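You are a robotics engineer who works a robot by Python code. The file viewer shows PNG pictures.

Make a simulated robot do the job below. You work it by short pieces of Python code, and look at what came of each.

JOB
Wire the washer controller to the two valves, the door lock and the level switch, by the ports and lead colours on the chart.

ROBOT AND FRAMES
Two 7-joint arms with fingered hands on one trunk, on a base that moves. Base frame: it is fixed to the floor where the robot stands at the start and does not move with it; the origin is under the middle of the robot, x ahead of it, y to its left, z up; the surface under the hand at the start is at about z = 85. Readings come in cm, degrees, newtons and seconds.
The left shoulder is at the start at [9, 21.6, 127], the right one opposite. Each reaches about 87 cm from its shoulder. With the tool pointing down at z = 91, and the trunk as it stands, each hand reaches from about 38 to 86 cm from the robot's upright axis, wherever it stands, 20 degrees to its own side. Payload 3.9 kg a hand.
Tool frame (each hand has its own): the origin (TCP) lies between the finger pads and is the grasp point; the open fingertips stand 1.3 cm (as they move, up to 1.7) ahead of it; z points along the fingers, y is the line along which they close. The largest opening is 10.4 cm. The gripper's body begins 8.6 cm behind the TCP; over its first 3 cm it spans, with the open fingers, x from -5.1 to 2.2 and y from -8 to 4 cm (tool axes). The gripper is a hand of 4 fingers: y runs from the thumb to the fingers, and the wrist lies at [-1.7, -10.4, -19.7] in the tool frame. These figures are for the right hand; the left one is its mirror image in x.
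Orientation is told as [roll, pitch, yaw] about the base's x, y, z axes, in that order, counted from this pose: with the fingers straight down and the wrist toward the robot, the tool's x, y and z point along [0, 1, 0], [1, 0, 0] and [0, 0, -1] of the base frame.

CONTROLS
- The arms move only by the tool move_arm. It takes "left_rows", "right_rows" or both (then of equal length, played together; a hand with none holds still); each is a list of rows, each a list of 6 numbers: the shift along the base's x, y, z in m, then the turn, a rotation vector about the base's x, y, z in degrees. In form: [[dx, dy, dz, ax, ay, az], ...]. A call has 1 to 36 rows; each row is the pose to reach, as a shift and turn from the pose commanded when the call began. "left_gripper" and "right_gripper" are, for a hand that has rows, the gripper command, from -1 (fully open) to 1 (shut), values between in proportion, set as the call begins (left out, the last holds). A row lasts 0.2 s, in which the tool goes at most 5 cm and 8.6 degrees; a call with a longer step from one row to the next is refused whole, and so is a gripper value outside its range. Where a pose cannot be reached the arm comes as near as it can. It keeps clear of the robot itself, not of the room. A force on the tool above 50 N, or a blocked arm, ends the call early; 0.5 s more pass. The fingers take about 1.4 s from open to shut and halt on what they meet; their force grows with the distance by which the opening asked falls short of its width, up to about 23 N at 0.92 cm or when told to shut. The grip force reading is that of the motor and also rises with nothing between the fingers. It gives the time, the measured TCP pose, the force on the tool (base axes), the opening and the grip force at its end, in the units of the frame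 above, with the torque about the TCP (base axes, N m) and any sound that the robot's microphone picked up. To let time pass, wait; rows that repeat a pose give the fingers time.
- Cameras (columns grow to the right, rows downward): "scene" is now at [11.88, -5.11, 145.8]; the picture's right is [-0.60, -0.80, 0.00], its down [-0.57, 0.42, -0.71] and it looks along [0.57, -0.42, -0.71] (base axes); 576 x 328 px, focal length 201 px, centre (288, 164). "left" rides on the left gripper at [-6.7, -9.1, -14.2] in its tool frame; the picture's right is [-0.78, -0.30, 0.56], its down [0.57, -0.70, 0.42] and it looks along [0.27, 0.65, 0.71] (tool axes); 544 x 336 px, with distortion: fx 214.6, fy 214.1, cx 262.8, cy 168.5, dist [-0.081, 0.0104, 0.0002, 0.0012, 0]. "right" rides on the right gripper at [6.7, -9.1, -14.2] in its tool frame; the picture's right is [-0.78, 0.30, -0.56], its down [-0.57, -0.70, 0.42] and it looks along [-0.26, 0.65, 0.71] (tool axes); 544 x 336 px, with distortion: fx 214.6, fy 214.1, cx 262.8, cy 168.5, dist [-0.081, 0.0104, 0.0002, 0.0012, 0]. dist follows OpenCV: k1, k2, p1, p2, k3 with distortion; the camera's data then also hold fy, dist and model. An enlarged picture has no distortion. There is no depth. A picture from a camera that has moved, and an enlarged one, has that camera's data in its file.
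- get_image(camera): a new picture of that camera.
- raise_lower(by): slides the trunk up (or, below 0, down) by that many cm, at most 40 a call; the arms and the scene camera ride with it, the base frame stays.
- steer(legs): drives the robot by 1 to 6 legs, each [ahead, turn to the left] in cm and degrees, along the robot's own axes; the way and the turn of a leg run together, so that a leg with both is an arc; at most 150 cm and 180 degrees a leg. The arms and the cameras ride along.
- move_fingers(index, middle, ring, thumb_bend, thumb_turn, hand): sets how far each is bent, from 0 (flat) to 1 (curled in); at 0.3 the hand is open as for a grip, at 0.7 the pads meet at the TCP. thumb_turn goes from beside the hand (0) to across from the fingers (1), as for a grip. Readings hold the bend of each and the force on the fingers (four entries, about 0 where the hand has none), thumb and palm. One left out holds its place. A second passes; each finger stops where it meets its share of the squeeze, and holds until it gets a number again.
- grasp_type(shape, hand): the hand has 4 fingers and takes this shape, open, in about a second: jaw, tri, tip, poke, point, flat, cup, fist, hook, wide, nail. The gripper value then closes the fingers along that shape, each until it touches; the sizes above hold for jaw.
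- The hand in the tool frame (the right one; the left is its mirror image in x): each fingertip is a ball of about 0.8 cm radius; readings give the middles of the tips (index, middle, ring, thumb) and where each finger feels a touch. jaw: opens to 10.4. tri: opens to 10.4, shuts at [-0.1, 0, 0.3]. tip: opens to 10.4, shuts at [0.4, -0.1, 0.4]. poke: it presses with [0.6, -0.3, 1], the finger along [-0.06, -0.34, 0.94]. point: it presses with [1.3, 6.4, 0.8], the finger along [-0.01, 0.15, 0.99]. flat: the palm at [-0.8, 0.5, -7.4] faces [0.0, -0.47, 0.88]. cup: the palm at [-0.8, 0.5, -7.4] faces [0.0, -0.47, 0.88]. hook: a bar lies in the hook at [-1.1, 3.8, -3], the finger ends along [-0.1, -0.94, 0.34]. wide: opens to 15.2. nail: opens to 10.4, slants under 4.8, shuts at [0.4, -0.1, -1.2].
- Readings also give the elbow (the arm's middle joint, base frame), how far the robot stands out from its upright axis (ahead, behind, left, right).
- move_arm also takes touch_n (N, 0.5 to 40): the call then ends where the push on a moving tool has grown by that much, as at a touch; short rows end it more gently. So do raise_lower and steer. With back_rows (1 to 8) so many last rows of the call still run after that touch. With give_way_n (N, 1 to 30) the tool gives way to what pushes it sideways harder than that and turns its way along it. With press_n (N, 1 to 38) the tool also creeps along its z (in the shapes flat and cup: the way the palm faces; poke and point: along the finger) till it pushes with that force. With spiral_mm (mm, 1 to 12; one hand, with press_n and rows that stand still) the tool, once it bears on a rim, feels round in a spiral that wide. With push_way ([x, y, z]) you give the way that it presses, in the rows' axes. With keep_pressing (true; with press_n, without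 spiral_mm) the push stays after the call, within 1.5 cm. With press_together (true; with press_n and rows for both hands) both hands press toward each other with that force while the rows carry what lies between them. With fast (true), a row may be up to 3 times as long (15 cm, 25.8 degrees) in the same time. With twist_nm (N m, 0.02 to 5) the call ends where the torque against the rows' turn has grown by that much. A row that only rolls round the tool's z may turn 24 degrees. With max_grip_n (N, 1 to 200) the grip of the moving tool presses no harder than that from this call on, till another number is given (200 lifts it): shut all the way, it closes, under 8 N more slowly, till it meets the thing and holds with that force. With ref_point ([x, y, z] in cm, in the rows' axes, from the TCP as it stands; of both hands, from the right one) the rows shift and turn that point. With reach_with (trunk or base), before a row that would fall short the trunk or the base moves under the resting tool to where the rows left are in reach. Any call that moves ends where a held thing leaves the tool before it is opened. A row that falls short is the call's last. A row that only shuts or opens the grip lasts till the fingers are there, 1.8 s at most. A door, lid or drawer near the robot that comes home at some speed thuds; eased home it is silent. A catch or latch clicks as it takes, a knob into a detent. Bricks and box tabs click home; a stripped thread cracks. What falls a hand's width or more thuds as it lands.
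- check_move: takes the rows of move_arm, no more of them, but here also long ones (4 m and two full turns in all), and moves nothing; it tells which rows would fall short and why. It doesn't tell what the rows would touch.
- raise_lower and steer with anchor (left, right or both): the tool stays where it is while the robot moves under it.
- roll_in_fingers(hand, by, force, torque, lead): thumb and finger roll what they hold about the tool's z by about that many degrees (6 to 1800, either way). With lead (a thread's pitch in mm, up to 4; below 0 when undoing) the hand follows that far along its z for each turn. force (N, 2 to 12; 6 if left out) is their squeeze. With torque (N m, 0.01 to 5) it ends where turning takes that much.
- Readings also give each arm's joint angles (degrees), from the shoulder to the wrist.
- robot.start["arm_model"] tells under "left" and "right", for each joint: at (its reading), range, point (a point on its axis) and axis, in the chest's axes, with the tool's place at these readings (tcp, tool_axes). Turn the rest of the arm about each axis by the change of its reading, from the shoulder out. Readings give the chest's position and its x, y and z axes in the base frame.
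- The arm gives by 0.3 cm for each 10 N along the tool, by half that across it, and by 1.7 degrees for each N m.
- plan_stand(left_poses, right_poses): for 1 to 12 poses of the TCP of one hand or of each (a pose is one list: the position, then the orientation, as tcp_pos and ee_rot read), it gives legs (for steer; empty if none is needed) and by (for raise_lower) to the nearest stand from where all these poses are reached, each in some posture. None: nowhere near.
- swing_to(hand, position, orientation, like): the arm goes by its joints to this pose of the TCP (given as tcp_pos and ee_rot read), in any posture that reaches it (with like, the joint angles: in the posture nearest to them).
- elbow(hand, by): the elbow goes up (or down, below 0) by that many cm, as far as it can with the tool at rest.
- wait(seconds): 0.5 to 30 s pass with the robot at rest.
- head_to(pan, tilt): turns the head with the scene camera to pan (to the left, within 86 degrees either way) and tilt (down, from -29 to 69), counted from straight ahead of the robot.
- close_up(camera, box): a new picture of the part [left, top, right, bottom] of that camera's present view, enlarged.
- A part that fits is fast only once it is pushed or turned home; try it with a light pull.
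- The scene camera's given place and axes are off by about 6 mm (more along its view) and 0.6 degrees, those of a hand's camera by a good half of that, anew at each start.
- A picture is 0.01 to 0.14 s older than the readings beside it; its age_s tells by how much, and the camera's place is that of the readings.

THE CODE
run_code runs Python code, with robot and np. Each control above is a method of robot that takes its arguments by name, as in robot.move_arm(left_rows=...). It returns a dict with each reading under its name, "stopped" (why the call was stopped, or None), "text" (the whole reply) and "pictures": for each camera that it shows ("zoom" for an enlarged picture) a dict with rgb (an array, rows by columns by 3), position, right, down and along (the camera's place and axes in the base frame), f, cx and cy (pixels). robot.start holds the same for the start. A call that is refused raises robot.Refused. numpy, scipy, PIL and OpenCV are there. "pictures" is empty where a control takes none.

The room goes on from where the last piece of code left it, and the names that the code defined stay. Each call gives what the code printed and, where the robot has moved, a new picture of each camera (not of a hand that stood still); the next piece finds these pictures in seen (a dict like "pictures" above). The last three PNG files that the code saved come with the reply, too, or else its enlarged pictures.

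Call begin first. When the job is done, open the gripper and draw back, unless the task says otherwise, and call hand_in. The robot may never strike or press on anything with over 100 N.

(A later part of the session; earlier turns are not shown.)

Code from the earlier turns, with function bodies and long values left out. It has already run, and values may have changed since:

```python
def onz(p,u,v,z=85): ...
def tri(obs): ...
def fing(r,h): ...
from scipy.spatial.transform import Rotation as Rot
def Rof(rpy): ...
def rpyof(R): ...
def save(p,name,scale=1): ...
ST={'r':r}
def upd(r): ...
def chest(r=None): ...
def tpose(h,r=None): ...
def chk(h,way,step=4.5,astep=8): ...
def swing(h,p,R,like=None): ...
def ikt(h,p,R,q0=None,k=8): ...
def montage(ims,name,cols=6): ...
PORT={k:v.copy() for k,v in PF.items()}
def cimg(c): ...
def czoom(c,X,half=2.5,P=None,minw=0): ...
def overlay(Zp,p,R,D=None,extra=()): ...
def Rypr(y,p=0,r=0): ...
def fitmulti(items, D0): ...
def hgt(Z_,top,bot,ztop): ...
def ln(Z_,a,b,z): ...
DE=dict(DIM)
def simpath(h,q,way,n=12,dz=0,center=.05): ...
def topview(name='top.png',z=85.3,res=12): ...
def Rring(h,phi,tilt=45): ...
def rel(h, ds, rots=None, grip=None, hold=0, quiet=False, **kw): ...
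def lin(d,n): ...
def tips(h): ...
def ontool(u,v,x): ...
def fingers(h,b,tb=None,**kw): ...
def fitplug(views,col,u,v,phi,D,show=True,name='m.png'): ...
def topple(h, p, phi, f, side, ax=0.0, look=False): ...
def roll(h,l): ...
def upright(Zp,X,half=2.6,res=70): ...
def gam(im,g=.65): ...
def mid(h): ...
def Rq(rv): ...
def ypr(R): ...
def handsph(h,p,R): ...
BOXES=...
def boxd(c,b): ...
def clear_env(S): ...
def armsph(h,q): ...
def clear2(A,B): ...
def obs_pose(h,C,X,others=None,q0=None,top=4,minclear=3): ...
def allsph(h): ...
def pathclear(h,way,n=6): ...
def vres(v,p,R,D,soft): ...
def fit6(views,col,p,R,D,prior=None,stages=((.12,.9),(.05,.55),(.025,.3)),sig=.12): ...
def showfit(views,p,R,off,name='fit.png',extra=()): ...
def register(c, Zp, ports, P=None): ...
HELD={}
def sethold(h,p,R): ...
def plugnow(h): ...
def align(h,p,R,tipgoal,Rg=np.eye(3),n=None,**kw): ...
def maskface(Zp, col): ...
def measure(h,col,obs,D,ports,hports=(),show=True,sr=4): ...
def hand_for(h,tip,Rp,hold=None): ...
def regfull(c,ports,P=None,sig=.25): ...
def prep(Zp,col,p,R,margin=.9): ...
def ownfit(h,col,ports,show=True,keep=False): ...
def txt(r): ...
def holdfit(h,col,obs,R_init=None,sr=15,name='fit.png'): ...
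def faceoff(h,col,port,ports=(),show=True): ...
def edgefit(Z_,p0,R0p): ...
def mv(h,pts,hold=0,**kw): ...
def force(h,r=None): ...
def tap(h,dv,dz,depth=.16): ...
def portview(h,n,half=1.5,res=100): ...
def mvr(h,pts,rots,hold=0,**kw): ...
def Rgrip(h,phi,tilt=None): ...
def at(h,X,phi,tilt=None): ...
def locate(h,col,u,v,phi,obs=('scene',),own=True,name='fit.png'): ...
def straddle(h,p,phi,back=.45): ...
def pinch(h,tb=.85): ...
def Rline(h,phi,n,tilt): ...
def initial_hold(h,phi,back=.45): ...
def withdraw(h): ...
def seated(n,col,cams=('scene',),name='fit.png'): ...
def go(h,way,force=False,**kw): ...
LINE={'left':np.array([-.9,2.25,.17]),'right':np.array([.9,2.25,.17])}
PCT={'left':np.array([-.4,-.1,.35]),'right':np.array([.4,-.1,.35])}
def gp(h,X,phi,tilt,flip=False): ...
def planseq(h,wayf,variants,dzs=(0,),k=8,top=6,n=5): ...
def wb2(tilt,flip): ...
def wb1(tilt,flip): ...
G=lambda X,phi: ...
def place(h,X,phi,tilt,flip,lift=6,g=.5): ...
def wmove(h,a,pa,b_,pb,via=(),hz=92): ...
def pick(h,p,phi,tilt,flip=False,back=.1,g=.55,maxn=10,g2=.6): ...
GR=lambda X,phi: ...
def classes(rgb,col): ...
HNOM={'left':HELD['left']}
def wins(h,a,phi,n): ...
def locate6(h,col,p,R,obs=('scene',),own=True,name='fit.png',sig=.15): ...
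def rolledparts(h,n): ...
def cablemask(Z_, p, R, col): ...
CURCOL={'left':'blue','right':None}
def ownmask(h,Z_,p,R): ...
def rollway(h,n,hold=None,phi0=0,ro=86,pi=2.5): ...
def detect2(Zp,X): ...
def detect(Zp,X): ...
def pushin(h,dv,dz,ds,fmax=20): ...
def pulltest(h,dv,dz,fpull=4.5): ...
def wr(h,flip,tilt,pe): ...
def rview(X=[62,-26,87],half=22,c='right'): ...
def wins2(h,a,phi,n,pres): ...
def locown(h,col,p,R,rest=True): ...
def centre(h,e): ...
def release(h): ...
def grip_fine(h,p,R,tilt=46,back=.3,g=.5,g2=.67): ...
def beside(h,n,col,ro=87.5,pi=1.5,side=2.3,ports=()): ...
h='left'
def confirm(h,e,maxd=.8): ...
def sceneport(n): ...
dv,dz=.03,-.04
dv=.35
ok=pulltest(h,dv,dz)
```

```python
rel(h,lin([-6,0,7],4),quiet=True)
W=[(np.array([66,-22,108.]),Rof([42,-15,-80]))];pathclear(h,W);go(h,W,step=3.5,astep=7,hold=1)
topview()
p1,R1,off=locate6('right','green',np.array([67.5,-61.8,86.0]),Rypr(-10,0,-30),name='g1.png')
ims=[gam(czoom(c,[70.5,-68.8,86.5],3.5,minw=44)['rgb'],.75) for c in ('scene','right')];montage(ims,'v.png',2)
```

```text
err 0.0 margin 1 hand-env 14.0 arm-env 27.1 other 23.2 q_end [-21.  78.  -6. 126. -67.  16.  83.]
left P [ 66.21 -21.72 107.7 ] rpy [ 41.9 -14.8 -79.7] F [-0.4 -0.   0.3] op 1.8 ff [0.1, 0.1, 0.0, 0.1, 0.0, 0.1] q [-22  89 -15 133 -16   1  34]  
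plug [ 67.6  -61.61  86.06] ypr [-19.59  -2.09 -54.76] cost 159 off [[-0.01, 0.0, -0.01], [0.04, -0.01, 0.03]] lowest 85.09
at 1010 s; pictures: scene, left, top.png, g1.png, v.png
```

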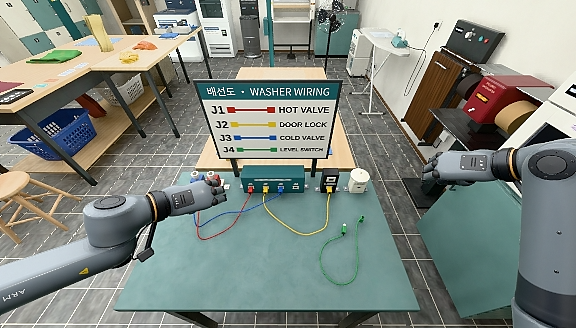

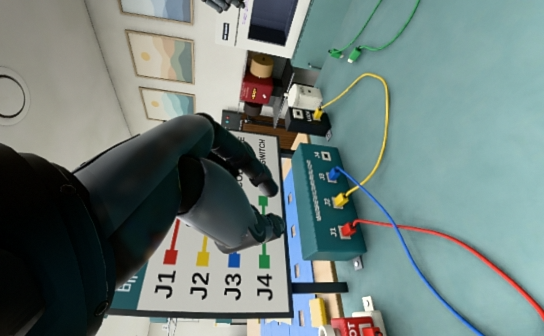

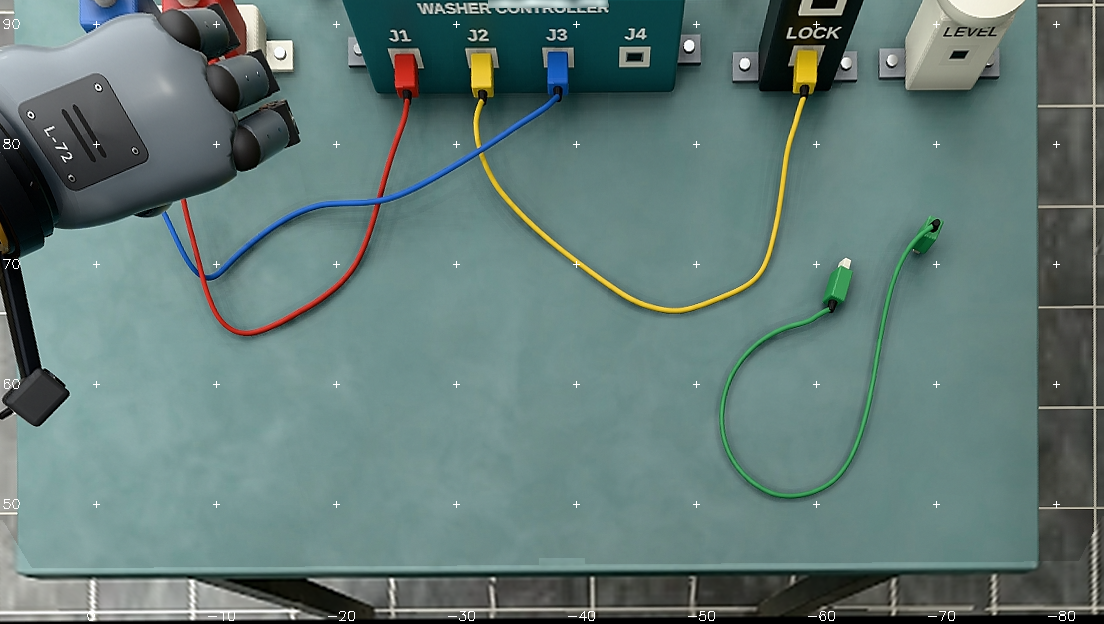

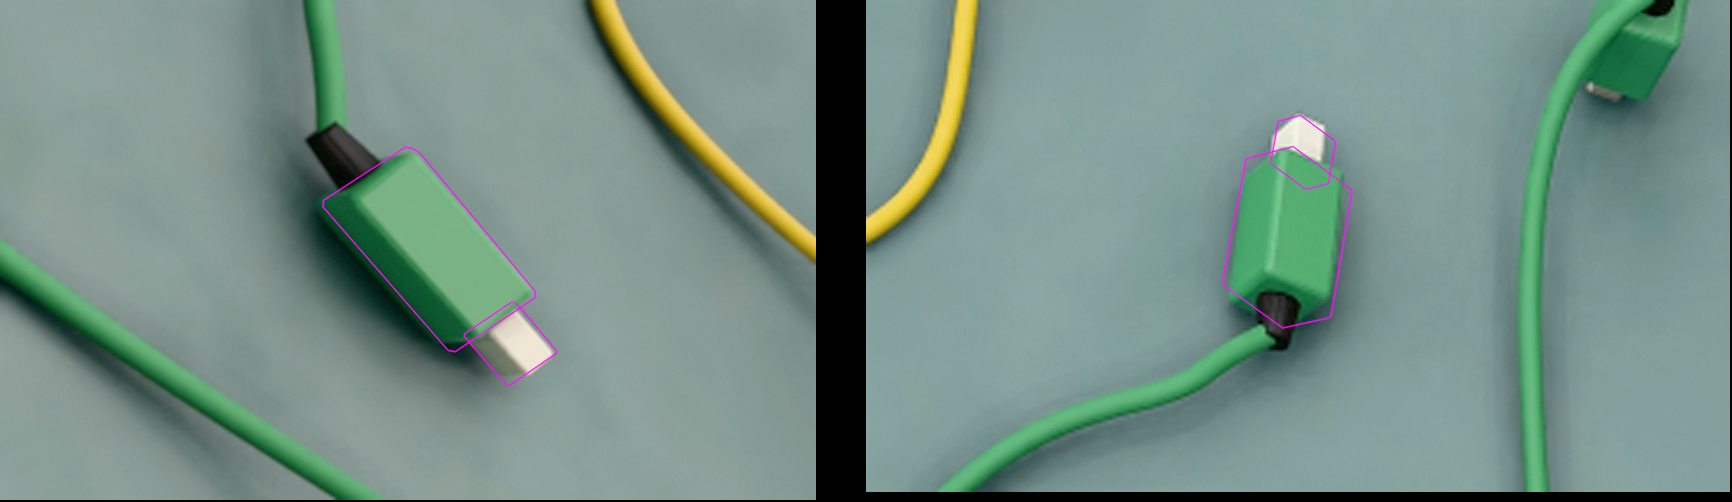

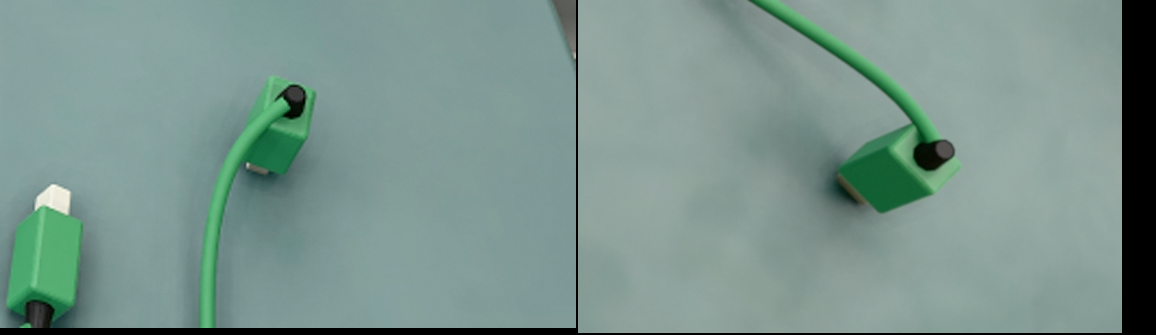

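```python
Ps=cimg('scene');Pr=cimg('right');Pl=cimg('left')
X0=np.array([70.5,-68.8,86.5])
Zs=czoom('scene',X0,3.5,minw=44);Zr=czoom('right',X0,3.5,minw=44)
print(Zs['rgb'].shape,Zr['rgb'].shape)
c,res=tri([(Zs,294,98),(Zr,944-578,151)]);print('boot',c,res)
n_,res=tri([(Zs,262,163),(Zr,857-578,187)]);print('nose',n_,res)
ax=(n_-c)/np.linalg.norm(n_-c);print(ax,np.linalg.norm(n_-c))
best=[]
pc=c+ax*2.15
vs=[czoom(cn,pc,3,minw=40) for cn in ('scene','right','left')]
for Z_ in vs: Z_['wu']=.5;Z_['wn']=.3
for yaw in (-40,-15,10,45,80):
    z=Rypr(yaw)[:,0];z=z-ax*(z@ax);z/=np.linalg.norm(z);R=np.column_stack([ax,np.cross(z,ax),z])
    for Z_ in vs: Z_['ignore']=cablemask(Z_,pc,R,'green')
    p,R,cst,off=fit6(vs,'green',pc,R,DE,stages=((.12,.8),(.05,.55),(.025,.3)),sig=.2);best.append((cst,p,R,off));print(yaw,round(cst),p,R[:,0],R[:,2])
cst,p,R,off=min(best,key=lambda a:a[0]);showfit(vs,p,R,off);print(off)
G2=(p,R)
```

```text
(328, 576, 3) (333, 544, 3)
boot [ 70.97 -68.39  89.18] [np.float64(0.019153569376853124), np.float64(0.019153569376859133)]
nose [ 71.33 -68.65  85.11] [np.float64(0.027669536448087496), np.float64(0.02766953644807714)]
[ 0.09 -0.06 -0.99] 4.094603518793121
-40 432 [ 70.74 -68.22  87.96] [ 0.08 -0.21 -0.97] [ 0.76 -0.62  0.2 ]
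-15 217 [ 71.02 -68.42  87.48] [ 0.11 -0.01 -0.99] [ 0.93 -0.36  0.11]
10 218 [ 71.02 -68.42  87.49] [ 0.11 -0.01 -0.99] [ 0.93 -0.36  0.11]
45 483 [ 70.8  -68.34  87.71] [ 0.18 -0.15 -0.97] [0.8  0.6  0.05]
80 382 [ 71.05 -68.5   87.39] [-0.06  0.05 -1.  ] [0.51 0.86 0.01]
[[ 0.01  0.09  0.16]
 [ 0.01 -0.18 -0.16]
 [-0.02  0.09  0.  ]]
at 1010 s; pictures: fit.png
```

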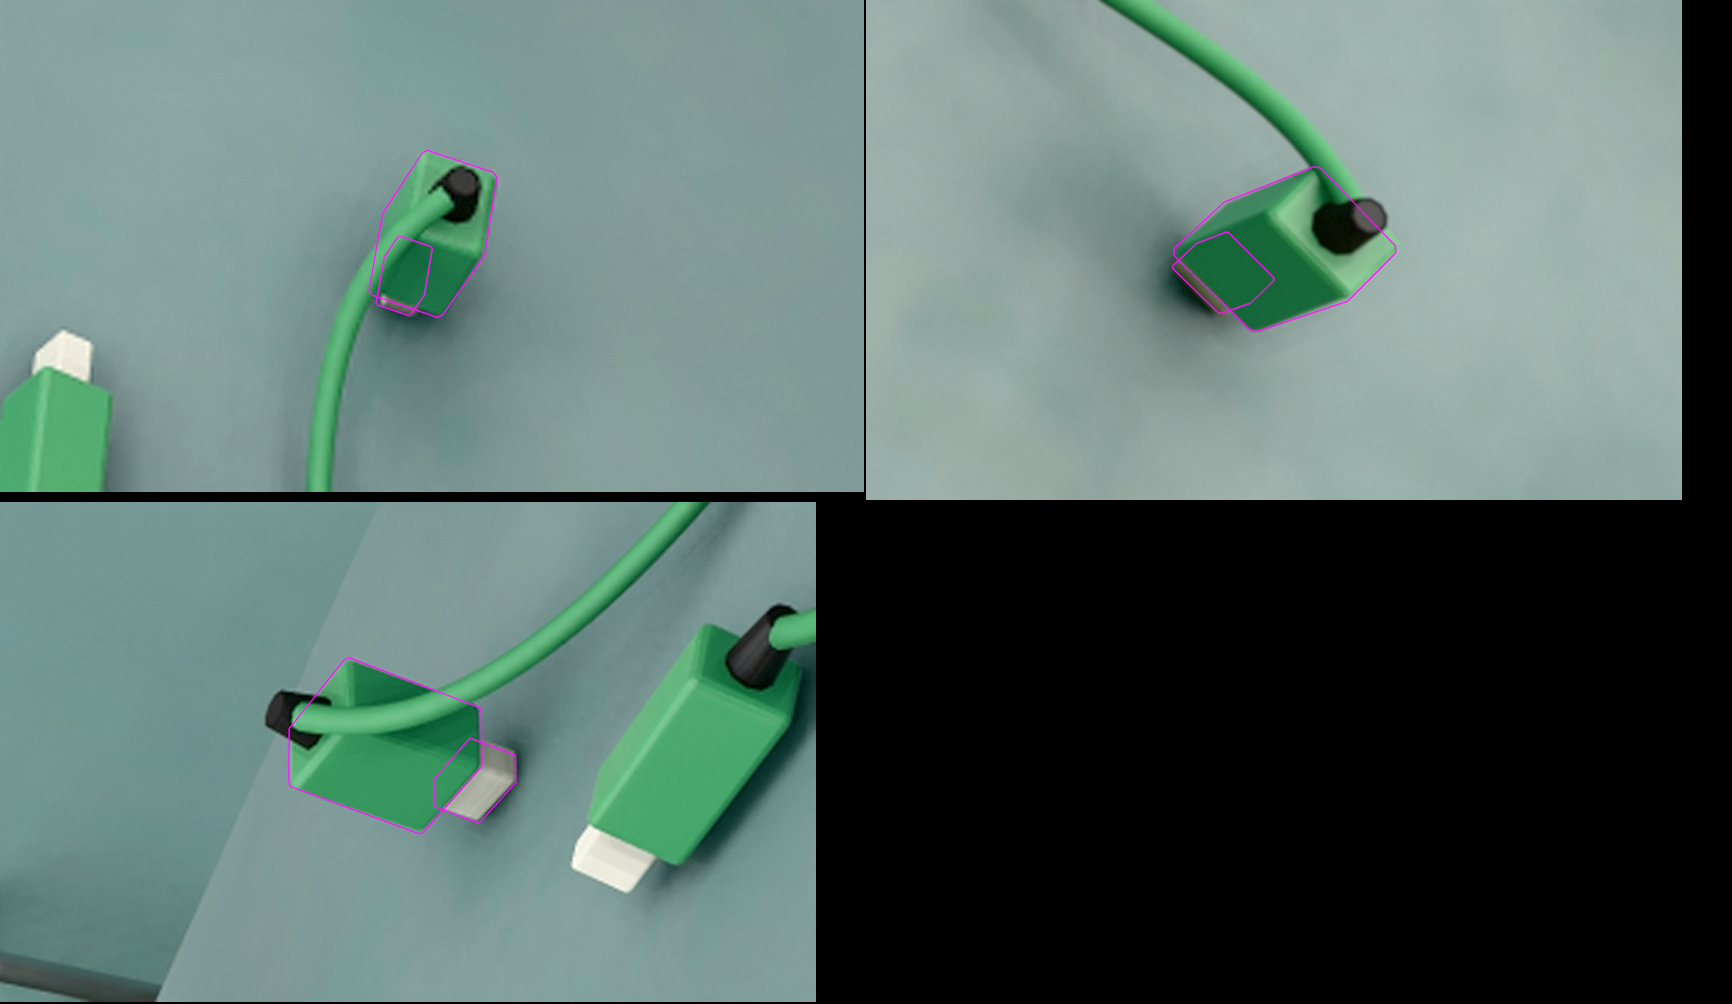

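```python
h='right';pg,Rg2=G2
def gpose(h,p,R,tilt=46,back=.4,off=(0,0,0)):
    Rh=R@Rline(h,0,LINE[h],tilt);X=p-R[:,0]*back+np.array(off,float);return X-Rh@PCT[h],Rh
print(BOXES)
for flip in (0,180):
    Rf=Rg2@Rypr(0,0,flip)
    pp,RR=gpose(h,pg,Rf,44);S=handsph(h,pp,RR)
    print(flip,rpyof(RR).round(),'clear',round(clear_env(S),1),[c.round(0).tolist() for c,r_ in S[2:]])
    def f(tilt,Rf=Rf):
        P0=gpose(h,pg,Rf,tilt,off=(-2,0,8));P1=gpose(h,pg,Rf,tilt);P2=gpose(h,pg,Rf,tilt,off=(-4,2,7))
        return [P0,P1,P2]+([hand_for(h,[70,-64,94],Rypr(0,45,0),HNOM[h])] if flip==0 else [])+rollway(h,'level',HNOM[h],0)[(0 if flip==0 else 2):]+[hand_for(h,PORT['level']+[1,0,0],Rypr(0,1.5,-87),HNOM[h])]
    o=planseq(h,f,[(44,)],dzs=(-7,0,7,14),top=6)
```

```text
[([84, -49, 85], [92, -23, 95.2]), ([84, -61.5, 85], [89.5, -55, 96.8]), ([83, -74, 85], [91, -66.5, 96.5]), ([83.5, -15, 85], [90, -2, 96]), ([92, -60, 94], [96, -11, 126]), ([43, -79, 60], [97, 7, 85.1])]
0 [39.  9. 50.] clear 1.7 [[75.0, -66.0, 90.0], [75.0, -69.0, 89.0], [76.0, -70.0, 88.0], [78.0, -68.0, 94.0], [80.0, -71.0, 92.0], [77.0, -73.0, 95.0], [71.0, -73.0, 93.0], [72.0, -75.0, 96.0], [77.0, -78.0, 99.0], [77.0, -84.0, 104.0], [70.0, -76.0, 104.0], [71.0, -79.0, 107.0]]
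31 (44,) 7 [ 25  48 -27  73 100 -80 -29] [ 17  24 -45  68 -23 -49 -60]
22 (44,) 0 [ 44  68 -71  66 -41  69 129] [  58   51 -105   90    8  -59  -22]
22 (44,) 0 [ 26  57 -28  84 107 -80 -22] [ 22  37 -53  85 -11 -61 -59]
14 (44,) -7 [ 35  71 -39  91 122 -75 -19] [ 32  50 -62  99   1 -69 -54]
8 (44,) 7 [ 42  59 -76  54 -38  67 121] [  49   42 -100   74    1  -53  -21]
4 (44,) -7 [ 56  77 -83  75 -32  68 131] [  70   58 -110  102   14  -62  -23]
180 [  50.   16. -128.] clear 0.5 [[66.0, -71.0, 89.0], [67.0, -68.0, 88.0], [66.0, -66.0, 87.0], [63.0, -68.0, 93.0], [62.0, -66.0, 90.0], [64.0, -64.0, 93.0], [70.0, -64.0, 93.0], [68.0, -61.0, 96.0], [63.0, -59.0, 97.0], [62.0, -53.0, 102.0], [68.0, -60.0, 104.0], [66.0, -57.0, 106.0]]
14 (44,) 0 [  78   52 -116  121   51  -99 -111] [ 47  50 -90  89   3 -60 -32]
14 (44,) 14 [  37   40  -89   92   20 -100 -128] [ 29  25 -71  48 -20 -42 -33]
13 (44,) -7 [  89   58 -117  130   59 -100 -112] [ 56  58 -94 102  11 -65 -33]
11 (44,) -7 [  97   53 -116  110 -113   93   52] [  69   57  -91   94 -153   61  136]
10 (44,) 14 [ -7  -7  -8  96 125  81 -19] [ 14  -3  11  59 146  27  71]
8 (44,) 7 [ -9  -8 -10 109 124  88 -28] [  8  -3   7  77 155  39  61]
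at 1010 s; pictures: none, as the robot has not moved
```

```python
Ps=cimg('scene');save(Ps,'s.png',2.5);save(cimg('left'),'l.png',2.5)
pp,RR=gpose(h,pg,Rg2,44)
q,e_,m=ikt(h,pp,RR,q0=np.array([26,57,-28,84,107,-80,-22.]));print(q,e_,m);print([(c.round().tolist(),r_) for c,r_ in armsph(h,q)])
```

```text
[ 30.7   45.53 -30.97  64.32 101.08 -80.01 -32.69] 2.605415247422195e-14 34.985582932800355
[([44.0, -82.0, 116.0], 5.5), ([49.0, -83.0, 114.0], 5.5), ([55.0, -83.0, 112.0], 5.5), ([60.0, -83.0, 110.0], 5.5), ([66.0, -83.0, 108.0], 5.5), ([71.0, -83.0, 106.0], 5.5), ([77.0, -84.0, 104.0], 5.5), ([35.0, -74.0, 124.0], 6), ([40.0, -78.0, 120.0], 6)]
at 1010 s; pictures: s.png, l.png
```

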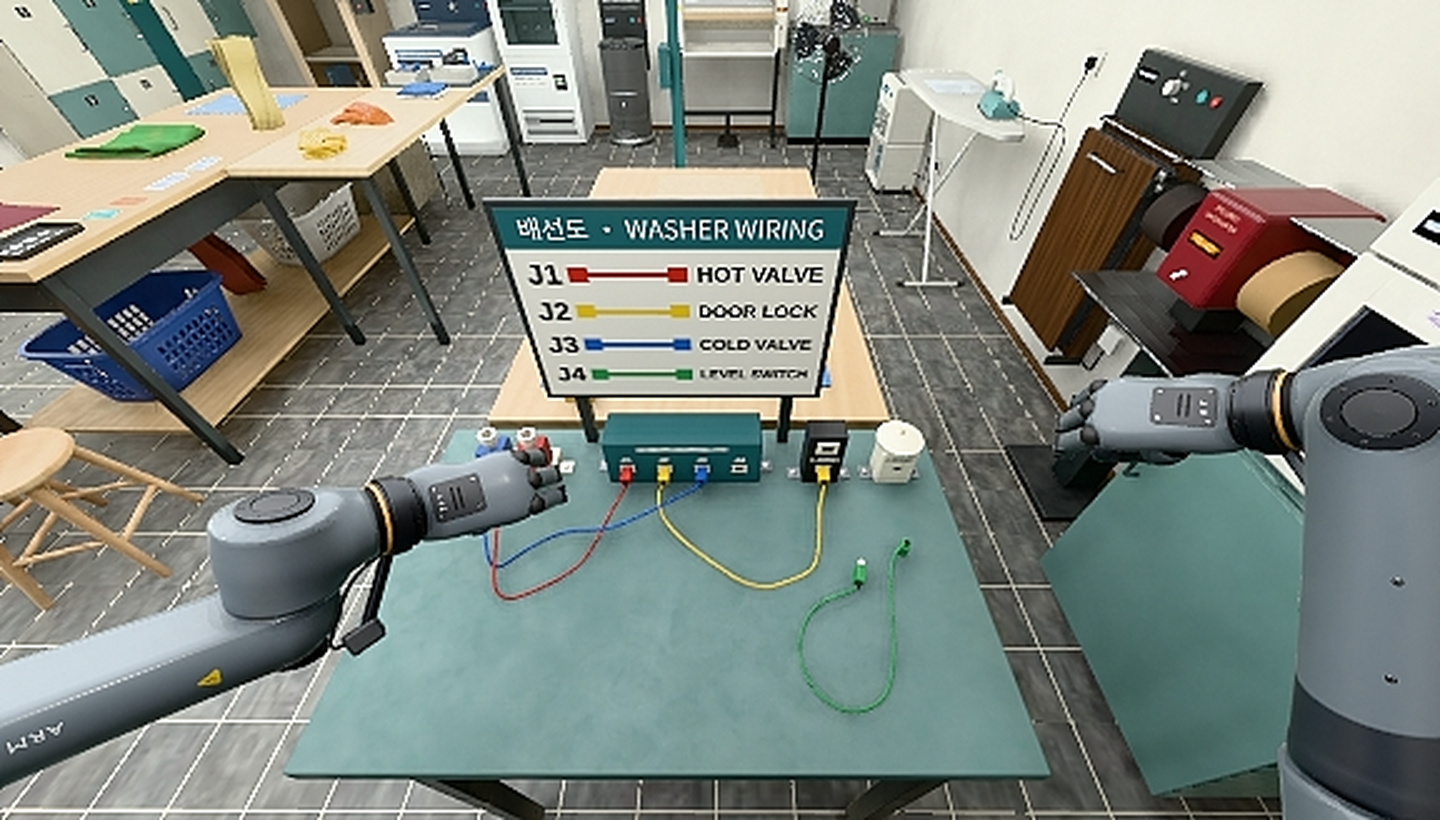

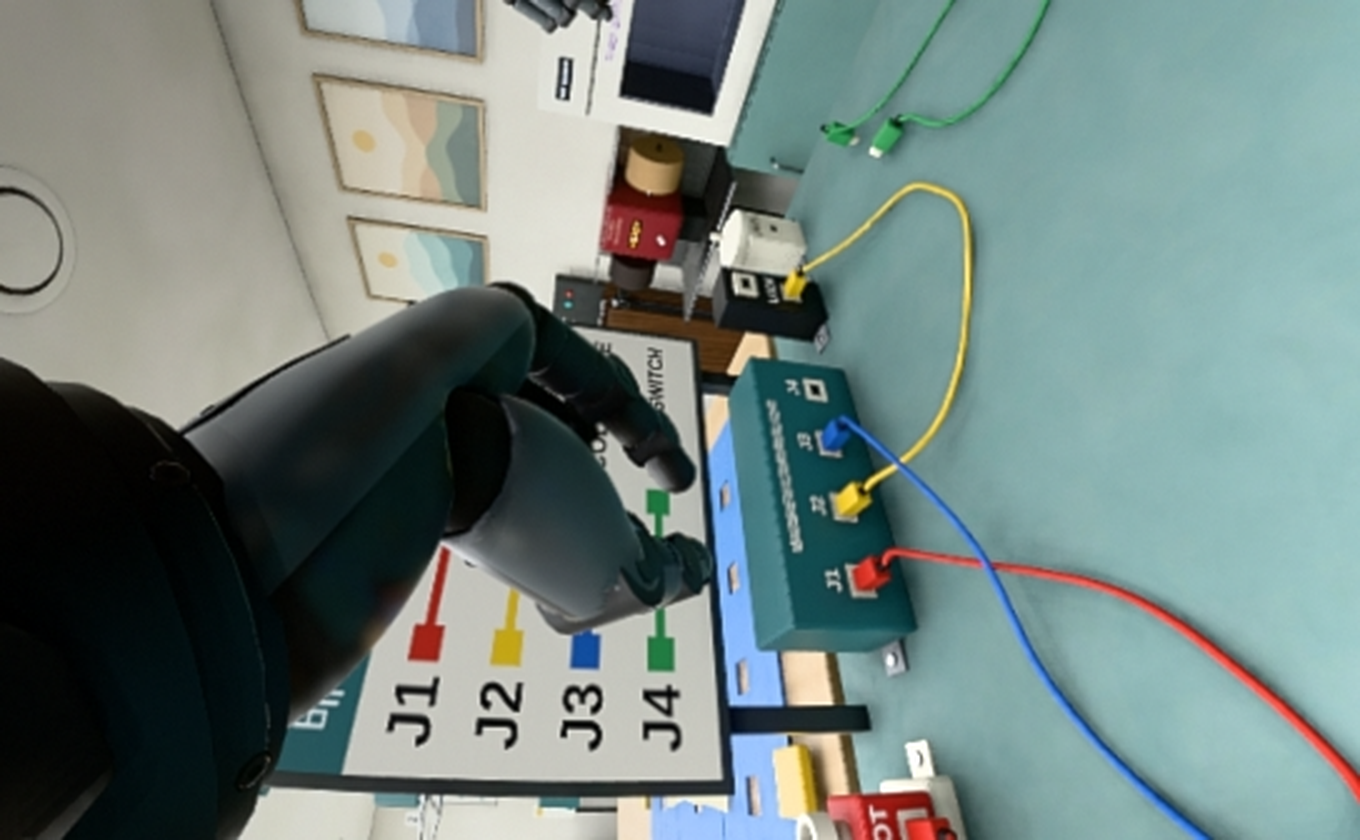

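```python
print('cabinet foot',onz(Ps,1043/2.5,565/2.5,0),onz(Ps,1150/2.5,795/2.5,0))
r=upd(robot.raise_lower(by=5));print(chest()[0])
pp,RR=gpose(h,pg,Rg2,44,off=(-2,0,14))
swing(h,pp,RR,like=[25,55,-27,85,100,-80,-29])
r=rel(h,[[0,0,0]]*4,grip=.45,quiet=True)
W=[gpose(h,pg,Rg2,44,off=(0,0,5.5))];pathclear(h,W+[gpose(h,pg,Rg2,44)]);go(h,W,step=2,hold=2)
vs=[czoom(cn,pg,3,minw=40) for cn in ('right','left')]
for Z_ in vs: Z_['wu']=.5;Z_['wn']=.3;Z_['ignore']=cablemask(Z_,pg,Rg2,'green')
p,R,cst,off=fit6(vs,'green',pg,Rg2,DE,stages=((.1,.7),(.05,.5),(.025,.3)),sig=.25,prior=lambda p,R:np.degrees(Rot.from_matrix(R@Rg2.T).as_rotvec())/2);showfit(vs,p,R,off);print(p,off,cst,R[:,0],R[:,2],mid(h))
```

```text
cabinet foot [ 115.44 -148.29    0.  ] [  54.64 -147.13    0.  ]
[  7.15 -45.84 136.78]
right P [ 69.44 -68.75 101.75] rpy [39.5  9.1 49.9] F [-0.4  0.1  0.1] op 1.8 ff [0.0, 0.0, 0.1, 0.0, 0.0, 0.0] q [ 26  57 -26  84 107 -82 -21]  
err 0.0 margin 34 hand-env 1.7 arm-env 8.0 other 40.9 q_end [ 34.  38. -33.  49.  99. -79. -42.]
right P [ 71.48 -68.64  93.36] rpy [39.3  9.  49.6] F [ 0.   0.1 -0.4] op 2.97 ff [0.0, 0.0, 0.1, 0.0, 0.0, 0.1] q [ 31  46 -32  65 102 -80 -32]  
[ 70.85 -67.77  87.21] [[ 0.04  0.14 -0.5 ]
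 [-0.03 -0.13  0.5 ]] 297.2104969817681 [ 0.03  0.31 -0.95] [ 0.92 -0.38 -0.09] [ 71.04 -68.35  93.37]
at 1017 s; pictures: scene, right, left, fit.png
```

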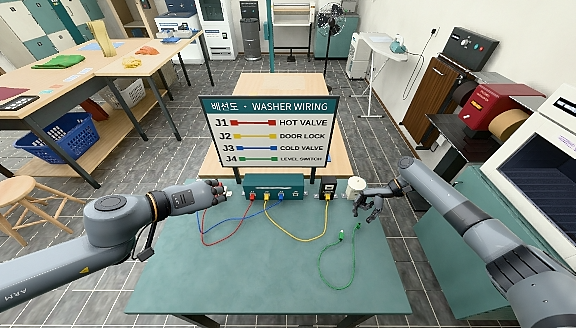

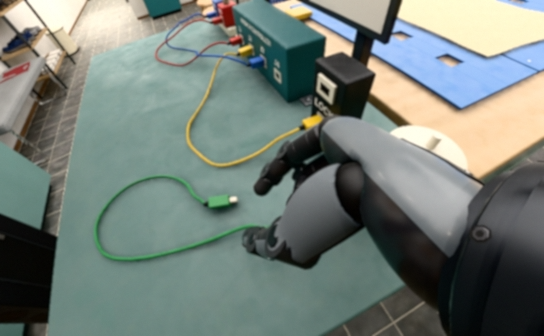

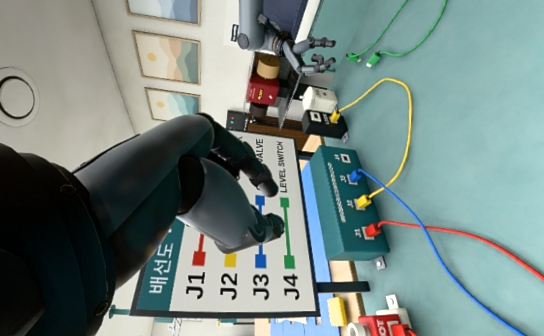

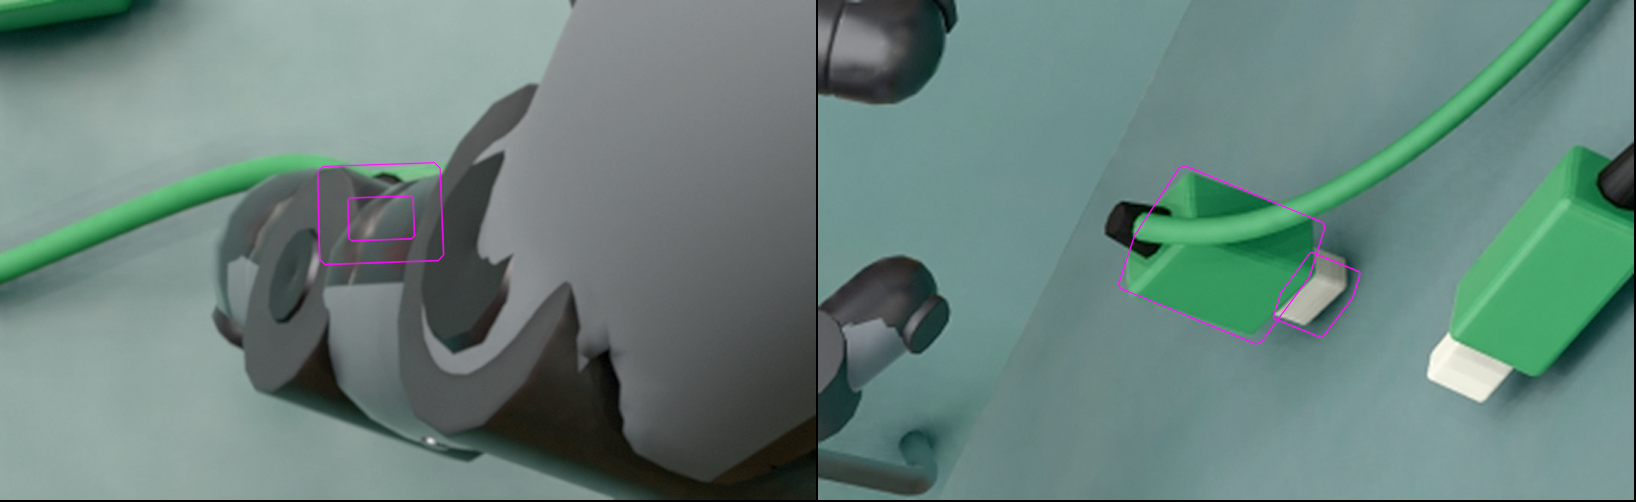

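```python
X=pg-Rg2[:,0]*.45+Rg2[:,2]*.05;X[2]-=.08
d=X-mid(h);print(d)
r=rel(h,lin(d,10),touch_n=2,hold=2)
print(mid(h),X,(tips(h)[[0,3]]-pg)@Rg2)
vs=[czoom(cn,pg,3.2,minw=44) for cn in ('right','left','scene')]
showfit(vs,pg,Rg2,np.zeros((3,3)),extra=list(tips(h)[[0,3]]))
```

```text
[-0.03 -0.09 -5.52]
right P [ 71.41 -68.74  87.99] rpy [39.3  9.  49.6] F [ 0.   0.4 -0.4] op 2.97 ff [0.0, 0.0, 0.0, 0.0, 0.0, 0.1] q [ 34  39 -33  50 100 -79 -41]  
[ 70.98 -68.45  88.  ] [ 71.02 -68.44  87.85] [[-0.29  2.21  0.41]
 [-0.75 -2.25 -0.35]]
at 1019 s; pictures: scene, right, fit.png
```

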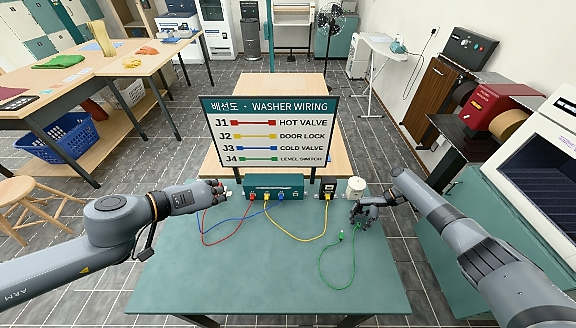

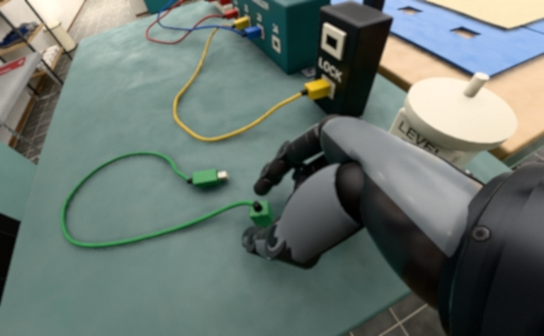

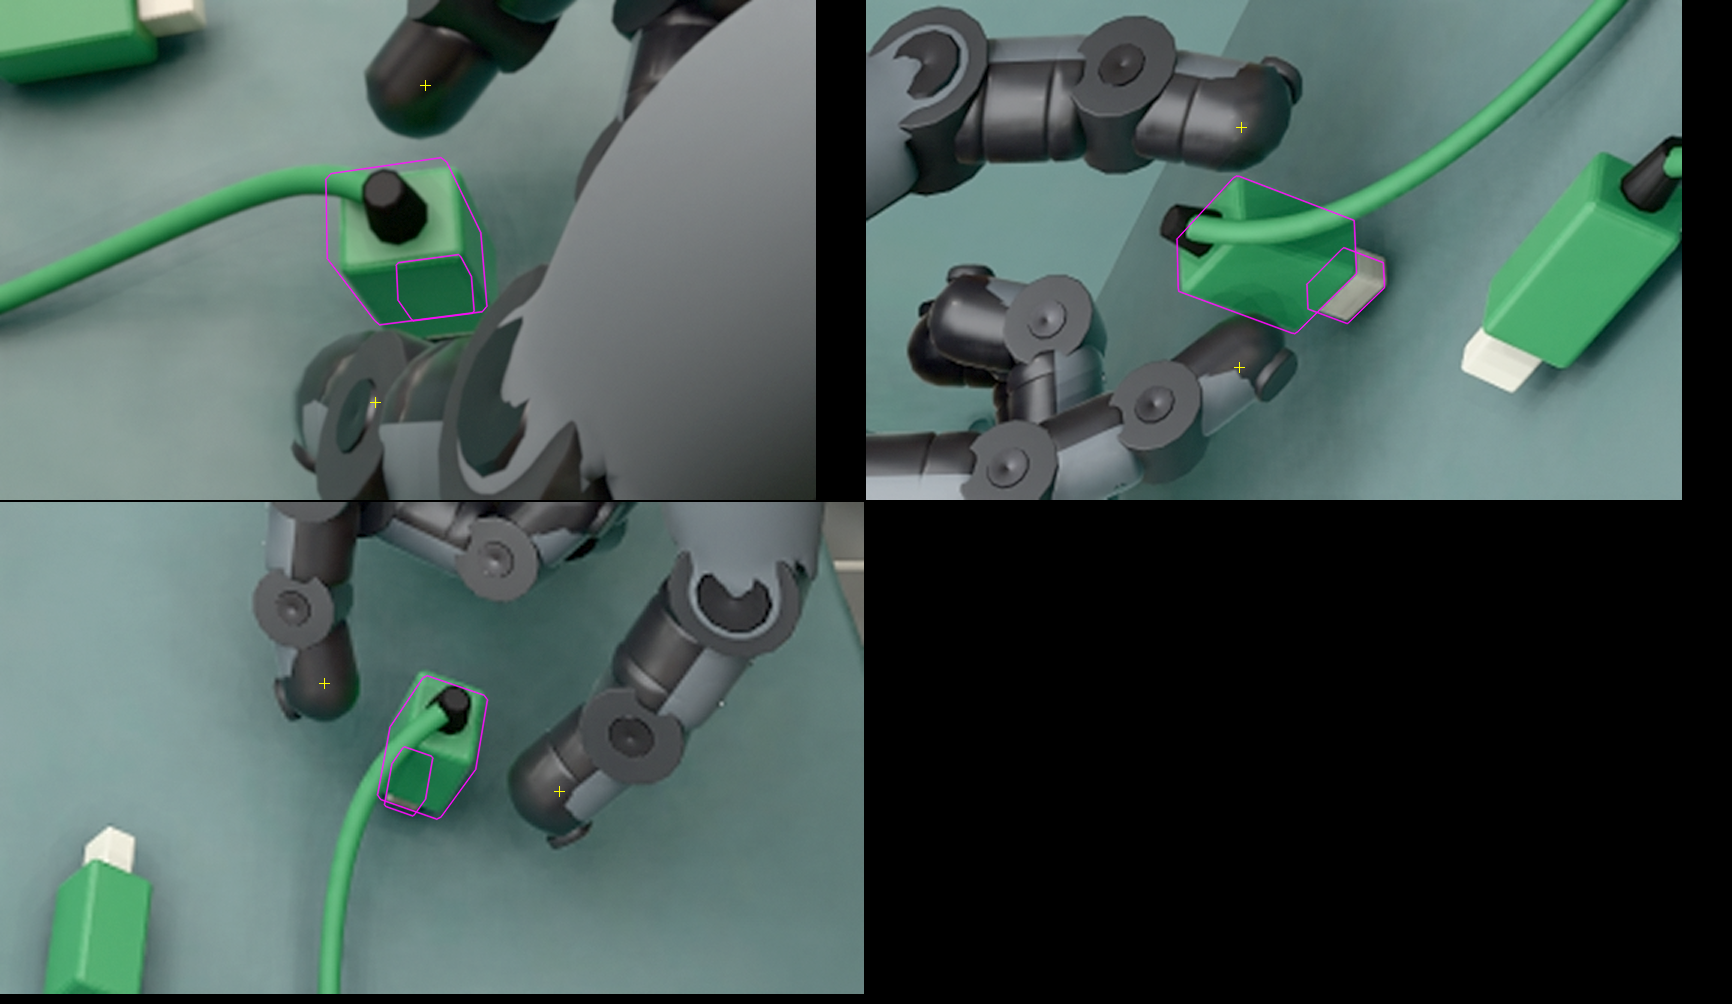

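```python
r=rel(h,lin([0,0,-.2],2),hold=1,quiet=True)
r=rel(h,[[0,0,0]]*9,grip=1,max_grip_n=200);fing(r,h);print((tips(h)[[0,3]]-pg)@Rg2)
sethold(h,pg,Rg2);CURCOL['right']='green'
if min(r[h+'_finger forces'][0],r[h+'_finger forces'][4])>18:
    r=rel(h,lin([-3,1,4],4),hold=1)
    p,R,off=holdfit(h,'green',['scene','left'],sr=8)
```

```text
right P [ 71.39 -68.68  87.66] rpy [39.3  9.  49.6] F [-0.1 -0.1  0.4] op 0.65 ff [24.1, 0.1, 0.0, 0.1, 23.8, 0.1] q [ 34  39 -33  49 100 -79 -42]  
  bend [0.7, 1.0, 1.0, 0.66, 1.0] tips [[0.78, 0.83, 0.36], [-1.09, -0.34, -5.69], [-3.05, -0.55, -6.41], [-0.36, -1.17, 0.17]] ff [24.1, 0.1, 0.0, 0.1, 23.8, 0.1]
[[-0.23  0.99 -0.03]
 [-0.03 -1.3   0.2 ]]
right P [ 68.32 -67.63  91.91] rpy [39.3  9.  49.6] F [0.5 0.4 0.5] op 0.52 ff [20.6, 0.0, 0.1, 0.1, 20.5, 0.0] q [ 25  49 -32  73 102 -76 -30]  
plug [ 68.43 -67.49  91.52] ypr [45.94 70.82 49.37] cost 238 off [[0.12, -0.12, -0.13], [-0.03, 0.12, 0.16], [-0.08, 0.11, -0.0]] pinch in plug frame [-0.38  1.11 -0.25] [-0.58 -1.12 -0.38]
at 1024 s; pictures: scene, right, fit.png
```

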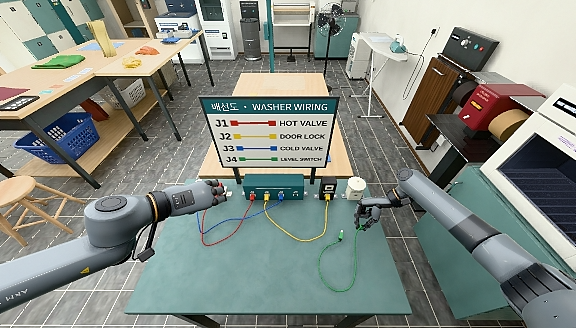

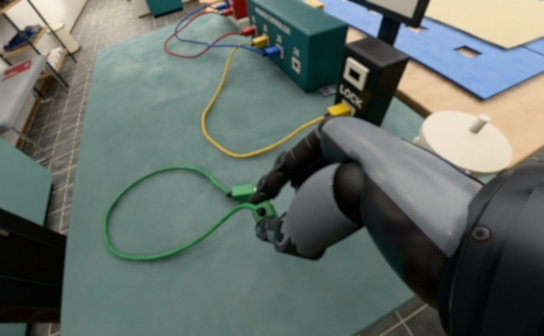

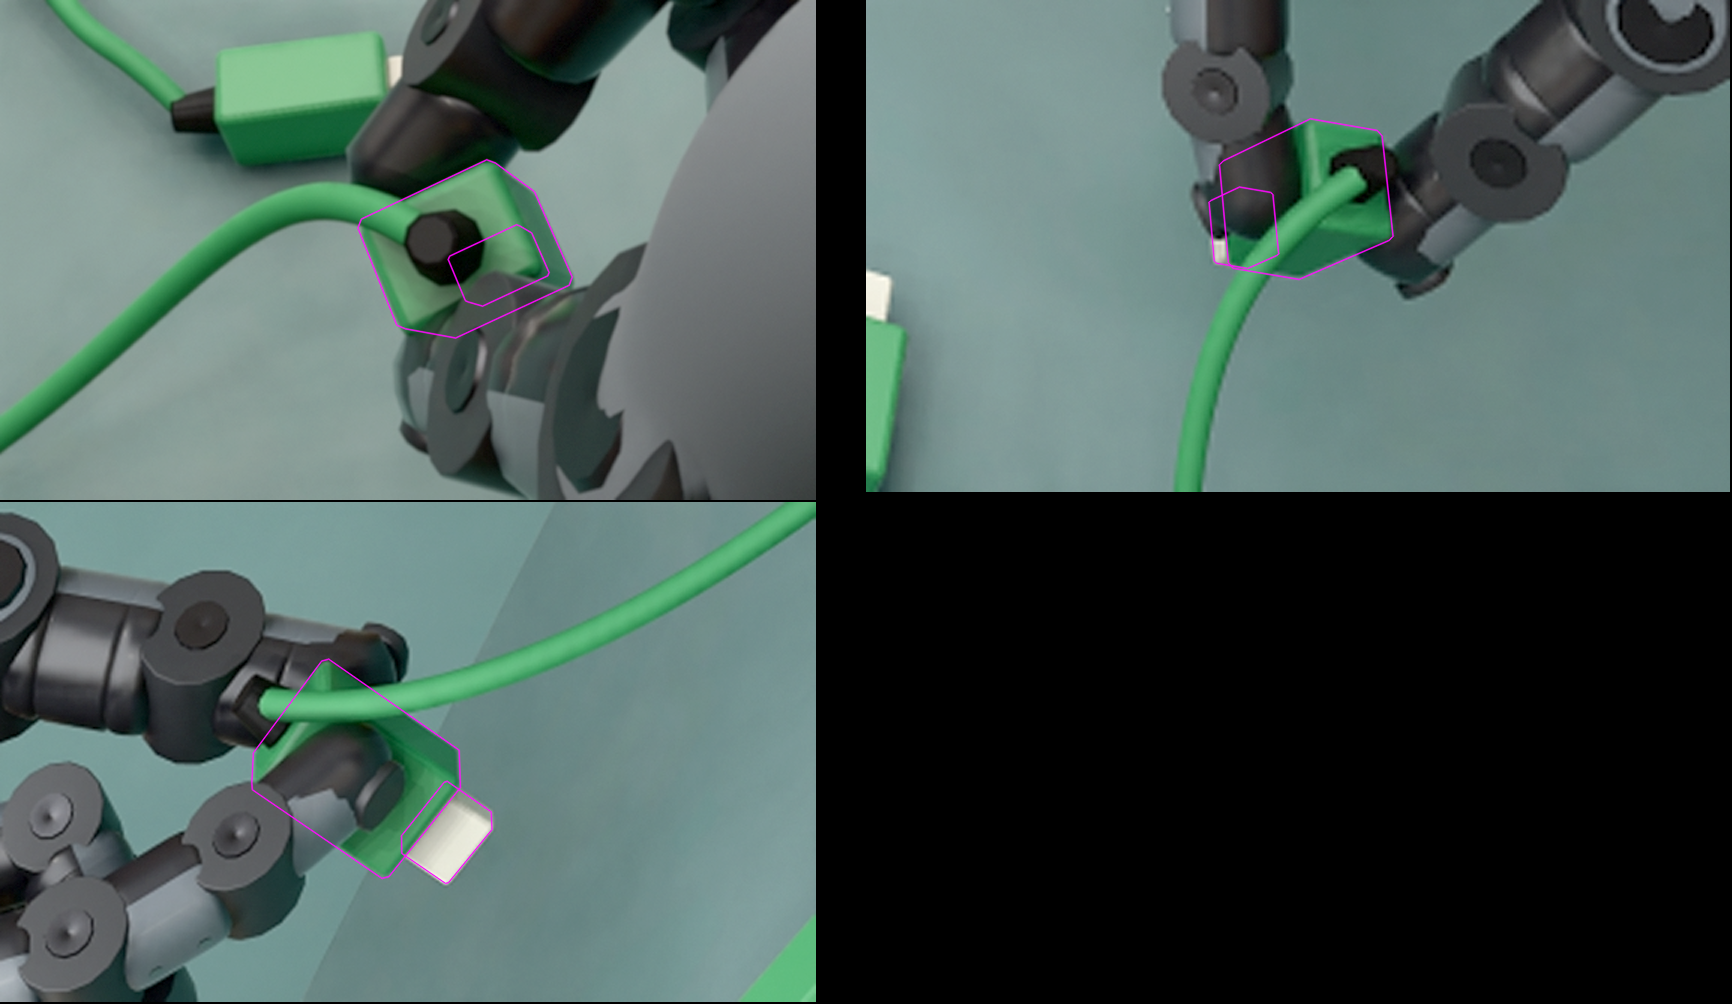

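```python
print(HELD[h],HNOM[h]);rolledparts(h,'level');fing(ST['r'],h)
print('diff from nominal (plug axes)',np.degrees(Rot.from_matrix(HNOM[h][1].T@HELD[h][1]).as_rotvec()))
```

```text
(array([-0.43,  0.24,  0.28]), array([[-0.57,  0.7 , -0.43],
       [ 0.47,  0.71,  0.52],
       [ 0.67,  0.1 , -0.74]])) (array([ 0.35, -0.44,  0.61]), array([[-0.63,  0.39, -0.67],
       [ 0.19,  0.92,  0.35],
       [ 0.75,  0.09, -0.66]]))
  idxPIP [-3.22  3.49 -2.74]  idxMCP [-6.59  7.3  -2.3 ]  ringPIP [-1.54  4.42  1.61]  ringMCP [-4.12  8.87  1.02]  cam [-19.48   2.72   3.09]
  bend [0.7, 1.0, 1.0, 0.66, 1.0] tips [[0.67, 0.71, 0.32], [-1.09, -0.34, -5.69], [-3.05, -0.55, -6.41], [-0.71, -1.03, 0.06]] ff [20.6, 0.0, 0.1, 0.1, 20.5, 0.0]
diff from nominal (plug axes) [-15.55  -8.6   14.75]
at 1024 s; pictures: none, as the robot has not moved
```

```python
W=[hand_for(h,[69,-65,93],Rypr(10,45,0))]+rollway(h,'level',phi0=0,ro=90,pi=0.5)
o=pathclear(h,W);print(o[:,1].round(),o[:,2].round(1));chk(h,W)
```

```text
err 0.0 margin 28 hand-env 0.7 arm-env 10.4 other 28.5 q_end [  8.  24. -40.  77. -42. -48. -35.]
[44. 49. 48. 42. 36. 31. 29. 28. 28. 29. 31. 35. 35. 35. 36. 37. 39. 41.
 43. 45. 48. 50. 50. 49. 48. 48. 48. 48. 47. 47.] [5.7 6.6 7.3 7.8 8.2 8.6 8.4 8.3 8.1 8.  7.9 6.8 6.6 6.4 6.2 6.1 5.9 5.7
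 5.5 5.3 4.9 4.2 3.6 3.  2.6 2.2 1.8 1.5 1.1 0.7]
every row is in reach
right fingertips at the last pose, as now bent (base frame): [[57.6, -88.9, 89.1], [55.6, -83.3, 91.7], [56.5, -82.3, 93.2], [57.4, -88.9, 91.4]]
at 1024 s; pictures: scene
```

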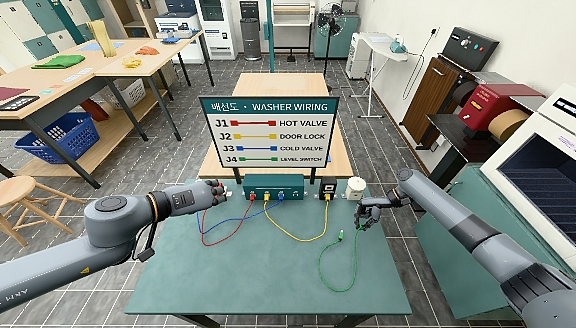

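```python
go(h,W[:4],step=2.5,astep=6,hold=1);fing(ST['r'],h)
p,R,off=holdfit(h,'green',['scene'],sr=3)
```

```text
right P [ 77.2  -68.4   92.32] rpy [-81.4  45.4  48.2] F [ 0.3  0.1 -0.4] op 0.45 ff [23.6, 0.1, 0.1, 0.1, 23.5, 0.1] q [  2  23 -37  86 -43 -50 -41]  
  bend [0.71, 1.0, 1.0, 0.66, 1.0] tips [[0.67, 0.57, 0.3], [-1.09, -0.34, -5.69], [-3.05, -0.55, -6.41], [-0.92, -0.95, 0.06]] ff [23.6, 0.1, 0.1, 0.1, 23.5, 0.1]
plug [ 77.59 -67.81  92.7 ] ypr [  0.89 -27.52 -90.07] cost 680 off [[-0.19, -0.5, -0.03], [0.18, 0.5, 0.04]] pinch in plug frame [-0.69  1.06 -0.29] [ 0.37 -0.88 -0.24]
at 1030 s; pictures: scene, right, fit.png
```

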